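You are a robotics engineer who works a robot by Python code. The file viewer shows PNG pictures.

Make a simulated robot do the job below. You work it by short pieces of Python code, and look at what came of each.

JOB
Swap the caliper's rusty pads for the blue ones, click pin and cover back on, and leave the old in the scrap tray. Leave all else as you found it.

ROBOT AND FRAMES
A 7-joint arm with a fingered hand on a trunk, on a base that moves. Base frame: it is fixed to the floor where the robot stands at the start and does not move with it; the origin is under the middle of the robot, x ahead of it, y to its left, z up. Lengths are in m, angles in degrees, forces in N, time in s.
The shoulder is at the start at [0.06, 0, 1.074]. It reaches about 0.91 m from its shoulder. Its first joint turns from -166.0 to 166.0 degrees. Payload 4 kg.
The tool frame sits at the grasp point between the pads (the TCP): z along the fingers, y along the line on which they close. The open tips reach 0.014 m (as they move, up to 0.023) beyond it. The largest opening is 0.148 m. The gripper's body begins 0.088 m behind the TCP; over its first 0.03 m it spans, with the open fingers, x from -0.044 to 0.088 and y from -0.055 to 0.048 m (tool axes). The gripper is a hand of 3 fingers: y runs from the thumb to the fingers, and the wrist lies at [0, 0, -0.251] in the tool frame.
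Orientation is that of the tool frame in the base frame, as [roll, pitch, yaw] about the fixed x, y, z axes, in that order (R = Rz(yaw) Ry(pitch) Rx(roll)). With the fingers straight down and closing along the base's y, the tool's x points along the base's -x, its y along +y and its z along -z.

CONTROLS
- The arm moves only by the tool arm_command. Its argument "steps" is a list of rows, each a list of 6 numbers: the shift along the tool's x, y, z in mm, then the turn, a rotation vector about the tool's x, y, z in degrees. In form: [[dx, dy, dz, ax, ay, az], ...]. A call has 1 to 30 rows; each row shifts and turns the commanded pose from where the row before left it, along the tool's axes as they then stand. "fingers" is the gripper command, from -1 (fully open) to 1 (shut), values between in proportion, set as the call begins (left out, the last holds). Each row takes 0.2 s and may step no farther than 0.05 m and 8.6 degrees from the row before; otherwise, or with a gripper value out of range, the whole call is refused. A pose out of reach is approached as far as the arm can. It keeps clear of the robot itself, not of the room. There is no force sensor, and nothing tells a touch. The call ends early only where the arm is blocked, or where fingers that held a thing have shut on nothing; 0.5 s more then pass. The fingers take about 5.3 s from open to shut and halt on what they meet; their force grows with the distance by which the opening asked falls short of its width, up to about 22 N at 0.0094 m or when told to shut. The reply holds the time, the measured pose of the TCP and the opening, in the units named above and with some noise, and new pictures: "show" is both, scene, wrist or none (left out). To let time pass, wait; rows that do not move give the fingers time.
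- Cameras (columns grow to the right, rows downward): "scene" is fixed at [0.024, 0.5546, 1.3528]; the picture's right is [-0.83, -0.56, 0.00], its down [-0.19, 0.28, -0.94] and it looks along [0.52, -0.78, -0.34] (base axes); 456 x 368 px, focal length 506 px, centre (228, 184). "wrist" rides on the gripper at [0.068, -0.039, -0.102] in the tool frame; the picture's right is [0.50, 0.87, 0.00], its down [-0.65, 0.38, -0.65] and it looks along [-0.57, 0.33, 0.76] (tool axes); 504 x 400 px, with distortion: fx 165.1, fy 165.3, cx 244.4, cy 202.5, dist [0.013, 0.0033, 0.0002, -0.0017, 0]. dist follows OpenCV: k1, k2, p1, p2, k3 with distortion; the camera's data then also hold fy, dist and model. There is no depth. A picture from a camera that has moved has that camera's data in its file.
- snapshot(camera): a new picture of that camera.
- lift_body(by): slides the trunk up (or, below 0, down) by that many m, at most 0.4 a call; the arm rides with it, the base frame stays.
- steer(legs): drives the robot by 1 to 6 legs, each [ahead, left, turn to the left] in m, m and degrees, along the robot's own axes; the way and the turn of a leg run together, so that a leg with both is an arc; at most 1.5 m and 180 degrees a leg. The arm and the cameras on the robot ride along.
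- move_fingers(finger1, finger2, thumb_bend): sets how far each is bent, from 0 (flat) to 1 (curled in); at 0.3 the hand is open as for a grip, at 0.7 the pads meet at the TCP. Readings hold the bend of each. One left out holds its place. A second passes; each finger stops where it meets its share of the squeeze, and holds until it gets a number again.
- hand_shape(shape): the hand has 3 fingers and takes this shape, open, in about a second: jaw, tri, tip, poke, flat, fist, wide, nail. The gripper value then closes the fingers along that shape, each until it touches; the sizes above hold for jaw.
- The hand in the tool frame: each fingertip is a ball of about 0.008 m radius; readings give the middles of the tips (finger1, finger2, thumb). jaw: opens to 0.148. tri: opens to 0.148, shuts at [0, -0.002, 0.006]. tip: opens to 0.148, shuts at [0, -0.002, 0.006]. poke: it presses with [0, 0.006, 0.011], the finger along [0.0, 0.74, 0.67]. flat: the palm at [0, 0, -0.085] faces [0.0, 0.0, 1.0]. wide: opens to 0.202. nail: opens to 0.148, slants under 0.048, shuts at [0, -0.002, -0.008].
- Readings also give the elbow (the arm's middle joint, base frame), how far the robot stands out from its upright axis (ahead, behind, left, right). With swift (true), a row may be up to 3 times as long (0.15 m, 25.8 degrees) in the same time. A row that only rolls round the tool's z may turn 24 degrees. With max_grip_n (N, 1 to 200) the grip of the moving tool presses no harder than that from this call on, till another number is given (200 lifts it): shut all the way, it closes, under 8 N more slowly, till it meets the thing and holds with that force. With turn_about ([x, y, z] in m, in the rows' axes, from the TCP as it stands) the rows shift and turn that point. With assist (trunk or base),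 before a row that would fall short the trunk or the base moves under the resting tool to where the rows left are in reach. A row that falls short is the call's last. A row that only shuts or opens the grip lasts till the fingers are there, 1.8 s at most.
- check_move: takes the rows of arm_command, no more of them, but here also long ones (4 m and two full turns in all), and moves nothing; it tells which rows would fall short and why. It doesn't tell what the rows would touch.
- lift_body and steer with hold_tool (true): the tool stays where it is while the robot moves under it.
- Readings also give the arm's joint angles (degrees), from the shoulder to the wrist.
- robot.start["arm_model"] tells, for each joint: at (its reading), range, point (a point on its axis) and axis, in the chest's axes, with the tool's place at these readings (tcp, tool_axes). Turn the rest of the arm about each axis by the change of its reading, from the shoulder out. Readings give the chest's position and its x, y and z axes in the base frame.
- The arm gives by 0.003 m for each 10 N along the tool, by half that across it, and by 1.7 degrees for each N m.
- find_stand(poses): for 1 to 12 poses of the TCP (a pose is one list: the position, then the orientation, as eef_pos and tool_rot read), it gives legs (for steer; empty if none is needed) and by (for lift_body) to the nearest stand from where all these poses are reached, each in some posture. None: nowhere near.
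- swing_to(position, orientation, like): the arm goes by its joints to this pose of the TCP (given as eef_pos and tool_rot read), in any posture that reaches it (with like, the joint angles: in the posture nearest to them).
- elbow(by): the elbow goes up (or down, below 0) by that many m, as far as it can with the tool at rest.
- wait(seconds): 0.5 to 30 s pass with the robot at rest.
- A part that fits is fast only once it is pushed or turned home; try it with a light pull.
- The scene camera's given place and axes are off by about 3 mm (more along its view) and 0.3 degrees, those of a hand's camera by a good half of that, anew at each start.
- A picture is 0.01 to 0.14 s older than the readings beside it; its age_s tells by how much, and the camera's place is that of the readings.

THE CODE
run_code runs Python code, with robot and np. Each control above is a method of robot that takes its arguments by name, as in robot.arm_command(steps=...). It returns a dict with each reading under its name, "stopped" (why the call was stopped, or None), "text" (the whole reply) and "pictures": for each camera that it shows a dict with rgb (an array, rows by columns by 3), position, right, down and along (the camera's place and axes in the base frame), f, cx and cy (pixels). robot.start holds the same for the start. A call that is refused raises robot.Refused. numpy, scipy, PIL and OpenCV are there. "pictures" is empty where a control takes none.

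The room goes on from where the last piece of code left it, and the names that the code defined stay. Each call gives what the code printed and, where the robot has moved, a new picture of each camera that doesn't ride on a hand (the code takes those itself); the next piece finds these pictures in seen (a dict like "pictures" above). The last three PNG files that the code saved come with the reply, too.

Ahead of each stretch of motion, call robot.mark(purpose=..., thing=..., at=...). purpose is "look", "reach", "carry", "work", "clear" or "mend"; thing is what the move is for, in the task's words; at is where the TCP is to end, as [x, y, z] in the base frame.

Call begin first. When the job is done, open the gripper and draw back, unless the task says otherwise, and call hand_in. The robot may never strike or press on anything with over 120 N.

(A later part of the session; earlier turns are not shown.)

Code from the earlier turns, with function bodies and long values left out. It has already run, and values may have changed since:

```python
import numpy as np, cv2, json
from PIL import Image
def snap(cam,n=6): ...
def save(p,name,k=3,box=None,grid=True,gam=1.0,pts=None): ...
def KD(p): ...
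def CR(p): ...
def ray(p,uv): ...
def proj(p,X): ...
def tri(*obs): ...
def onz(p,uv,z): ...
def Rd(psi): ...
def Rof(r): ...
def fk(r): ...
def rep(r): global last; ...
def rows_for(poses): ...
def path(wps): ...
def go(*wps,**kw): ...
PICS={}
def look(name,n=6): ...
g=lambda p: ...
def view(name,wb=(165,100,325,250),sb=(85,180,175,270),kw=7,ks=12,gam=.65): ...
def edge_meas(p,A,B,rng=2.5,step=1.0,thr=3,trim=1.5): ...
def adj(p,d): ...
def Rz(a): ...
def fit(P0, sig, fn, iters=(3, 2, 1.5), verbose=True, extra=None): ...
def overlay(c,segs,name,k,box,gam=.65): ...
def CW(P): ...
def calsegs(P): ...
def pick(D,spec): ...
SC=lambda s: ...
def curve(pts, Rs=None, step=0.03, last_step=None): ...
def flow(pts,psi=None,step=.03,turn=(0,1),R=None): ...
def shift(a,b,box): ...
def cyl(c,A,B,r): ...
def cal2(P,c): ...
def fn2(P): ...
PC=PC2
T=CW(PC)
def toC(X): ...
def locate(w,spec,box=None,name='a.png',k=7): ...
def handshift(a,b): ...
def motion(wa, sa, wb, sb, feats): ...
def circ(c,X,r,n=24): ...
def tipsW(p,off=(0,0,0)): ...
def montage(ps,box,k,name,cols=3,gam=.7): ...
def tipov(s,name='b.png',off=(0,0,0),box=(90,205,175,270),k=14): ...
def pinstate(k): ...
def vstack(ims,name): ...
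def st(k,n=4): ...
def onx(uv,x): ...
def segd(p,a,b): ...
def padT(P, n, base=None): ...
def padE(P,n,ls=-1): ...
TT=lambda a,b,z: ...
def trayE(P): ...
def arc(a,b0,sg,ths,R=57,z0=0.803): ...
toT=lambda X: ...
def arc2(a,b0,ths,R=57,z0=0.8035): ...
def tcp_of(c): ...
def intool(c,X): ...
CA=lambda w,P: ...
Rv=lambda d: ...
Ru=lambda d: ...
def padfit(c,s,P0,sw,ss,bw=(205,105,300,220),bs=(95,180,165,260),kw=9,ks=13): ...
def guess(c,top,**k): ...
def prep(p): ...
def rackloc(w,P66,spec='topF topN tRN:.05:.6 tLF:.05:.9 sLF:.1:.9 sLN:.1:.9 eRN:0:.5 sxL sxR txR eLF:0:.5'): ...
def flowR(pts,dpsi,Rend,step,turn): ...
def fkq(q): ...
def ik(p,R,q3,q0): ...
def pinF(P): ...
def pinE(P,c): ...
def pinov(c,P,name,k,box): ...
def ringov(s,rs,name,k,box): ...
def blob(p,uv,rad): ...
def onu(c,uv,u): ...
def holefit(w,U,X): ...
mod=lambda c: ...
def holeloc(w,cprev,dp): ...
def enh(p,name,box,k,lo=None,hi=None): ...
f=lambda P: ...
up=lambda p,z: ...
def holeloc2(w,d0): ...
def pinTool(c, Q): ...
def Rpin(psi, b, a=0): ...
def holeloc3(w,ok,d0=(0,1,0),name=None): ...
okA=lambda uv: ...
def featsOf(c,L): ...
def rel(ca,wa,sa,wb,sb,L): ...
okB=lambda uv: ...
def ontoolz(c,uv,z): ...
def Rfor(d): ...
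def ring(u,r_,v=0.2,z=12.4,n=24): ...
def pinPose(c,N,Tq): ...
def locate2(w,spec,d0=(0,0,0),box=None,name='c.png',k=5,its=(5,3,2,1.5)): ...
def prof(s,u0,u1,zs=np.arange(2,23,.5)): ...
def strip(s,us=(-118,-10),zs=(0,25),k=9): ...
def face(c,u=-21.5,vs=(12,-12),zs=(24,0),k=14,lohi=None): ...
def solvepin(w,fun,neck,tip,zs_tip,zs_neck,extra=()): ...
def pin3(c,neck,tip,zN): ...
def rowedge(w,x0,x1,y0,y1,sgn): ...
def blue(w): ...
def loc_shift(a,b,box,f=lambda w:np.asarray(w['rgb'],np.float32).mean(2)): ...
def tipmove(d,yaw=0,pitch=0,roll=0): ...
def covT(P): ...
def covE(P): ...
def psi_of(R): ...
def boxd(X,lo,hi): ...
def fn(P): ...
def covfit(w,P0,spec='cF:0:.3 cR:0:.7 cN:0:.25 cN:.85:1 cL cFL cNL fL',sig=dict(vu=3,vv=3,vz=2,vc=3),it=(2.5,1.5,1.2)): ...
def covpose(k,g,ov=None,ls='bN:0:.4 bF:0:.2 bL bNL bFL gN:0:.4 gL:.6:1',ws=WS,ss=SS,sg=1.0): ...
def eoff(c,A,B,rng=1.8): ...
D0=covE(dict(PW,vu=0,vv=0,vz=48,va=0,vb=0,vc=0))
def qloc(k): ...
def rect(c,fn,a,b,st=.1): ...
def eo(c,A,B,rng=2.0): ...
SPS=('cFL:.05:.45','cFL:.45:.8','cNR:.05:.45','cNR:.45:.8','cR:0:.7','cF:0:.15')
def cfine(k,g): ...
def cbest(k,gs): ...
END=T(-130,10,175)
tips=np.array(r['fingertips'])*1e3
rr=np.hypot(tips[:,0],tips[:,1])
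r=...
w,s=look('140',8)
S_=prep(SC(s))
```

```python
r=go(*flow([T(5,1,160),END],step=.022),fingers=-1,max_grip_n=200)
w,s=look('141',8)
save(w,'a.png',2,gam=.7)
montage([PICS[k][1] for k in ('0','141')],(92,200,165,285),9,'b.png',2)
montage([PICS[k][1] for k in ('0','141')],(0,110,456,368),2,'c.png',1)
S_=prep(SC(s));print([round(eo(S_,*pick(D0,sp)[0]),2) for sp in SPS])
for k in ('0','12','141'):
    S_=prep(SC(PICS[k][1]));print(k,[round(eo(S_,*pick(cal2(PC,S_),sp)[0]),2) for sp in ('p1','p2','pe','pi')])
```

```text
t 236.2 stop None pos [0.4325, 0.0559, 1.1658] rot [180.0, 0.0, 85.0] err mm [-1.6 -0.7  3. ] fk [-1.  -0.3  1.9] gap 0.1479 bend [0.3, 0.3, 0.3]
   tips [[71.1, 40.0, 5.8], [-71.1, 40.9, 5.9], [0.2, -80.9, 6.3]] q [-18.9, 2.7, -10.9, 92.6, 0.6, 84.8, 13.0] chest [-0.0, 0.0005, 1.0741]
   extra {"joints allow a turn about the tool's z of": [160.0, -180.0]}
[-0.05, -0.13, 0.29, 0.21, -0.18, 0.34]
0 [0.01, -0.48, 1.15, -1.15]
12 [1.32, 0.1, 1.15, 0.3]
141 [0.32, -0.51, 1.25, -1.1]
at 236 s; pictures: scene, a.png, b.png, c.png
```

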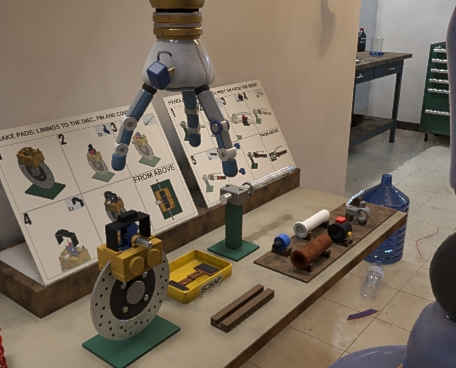

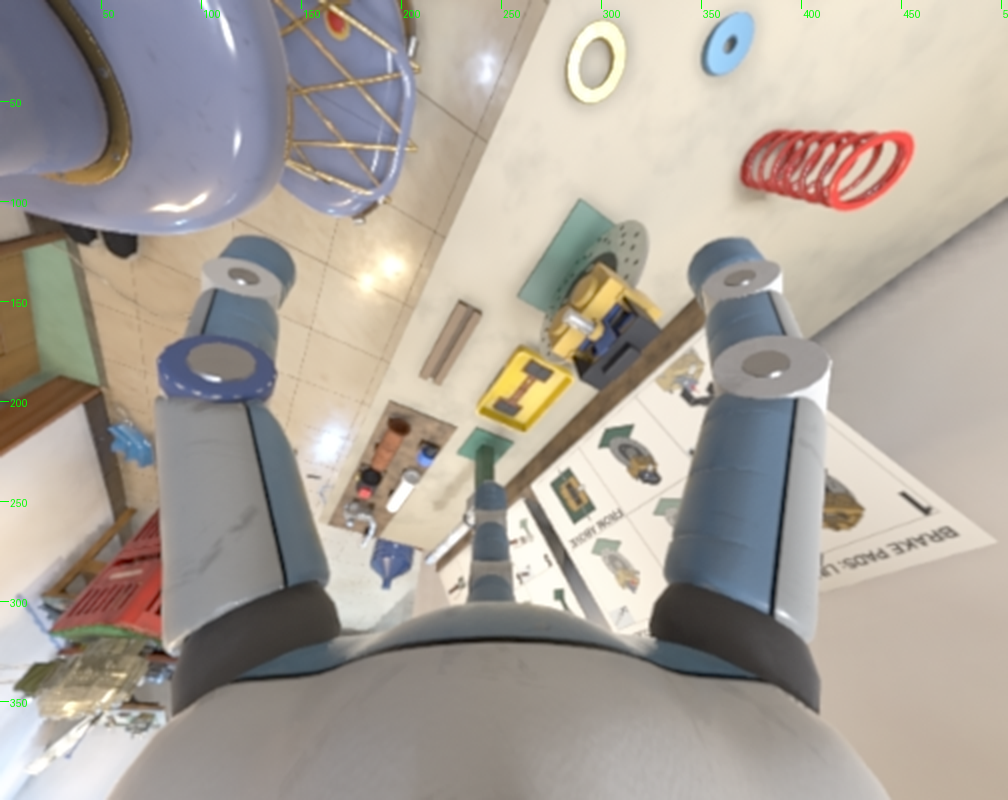

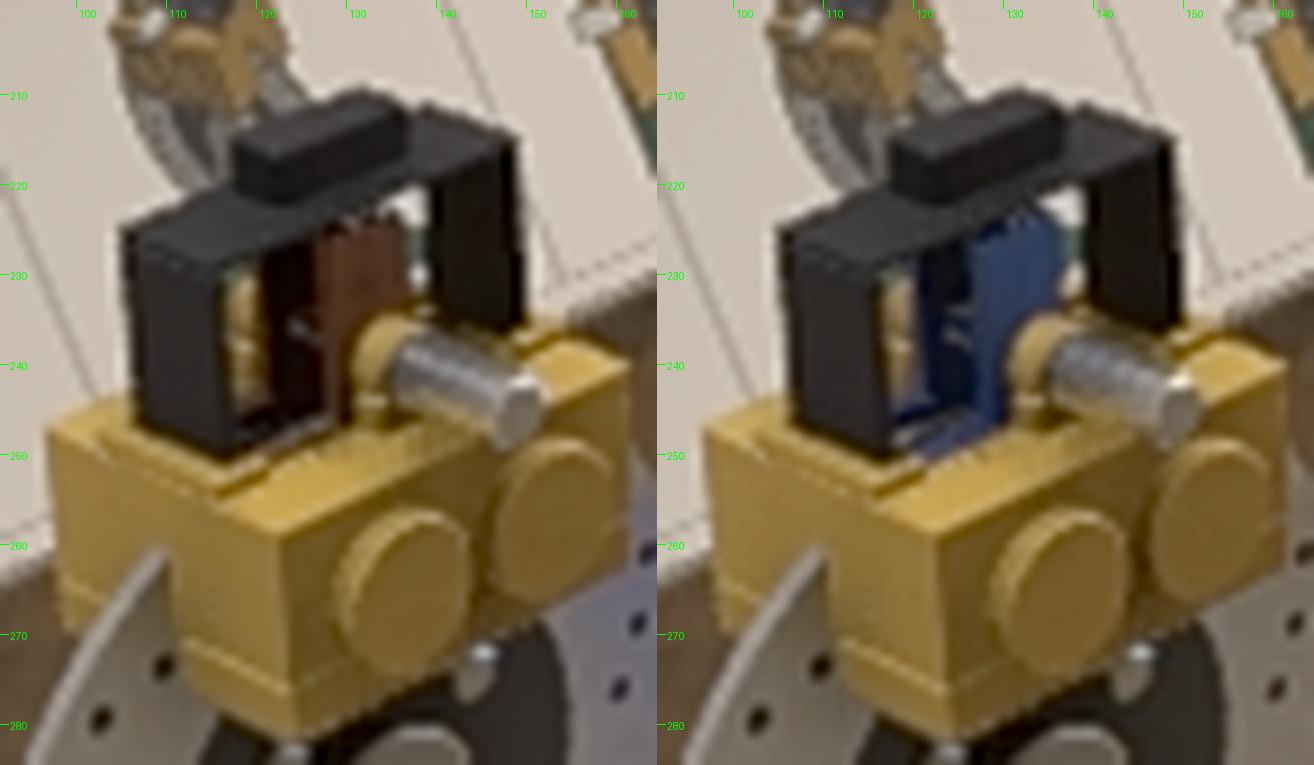

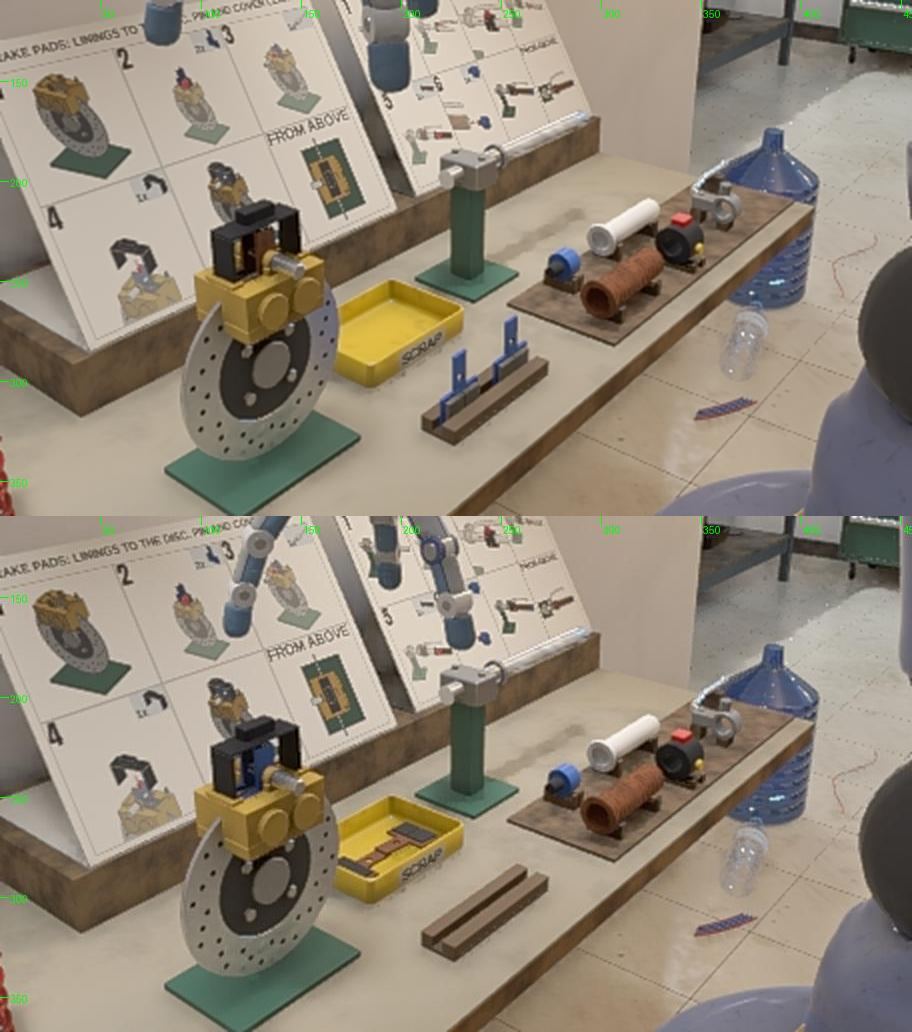

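```python
ims=[rect(PICS[k][0],lambda x,y:np.array([.75-y*1e-3,.6-x*1e-3,.803]),(0,1100),(0,400),1.0) for k in ('0','141')]
Image.fromarray(np.clip(np.vstack(ims),0,255).astype(np.uint8)).save('a.png')
```

```text
at 236 s; pictures: a.png
```

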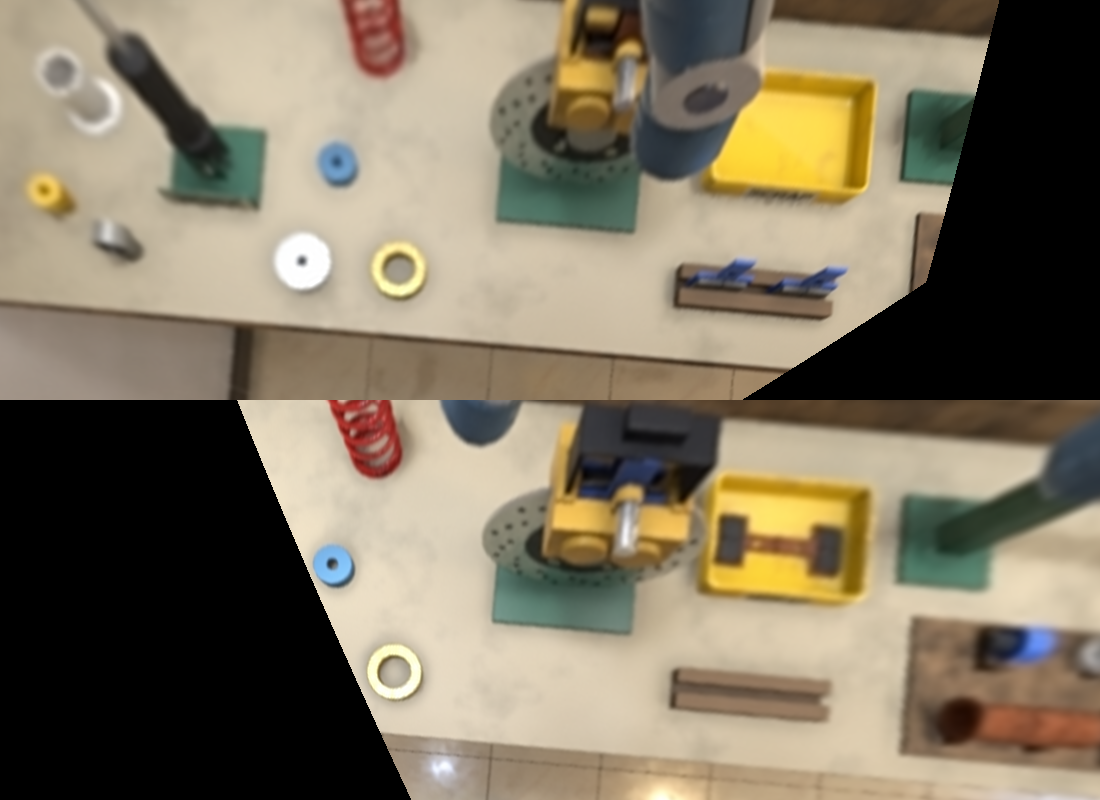

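Request:
hand_in()

```text
Handed in.
```

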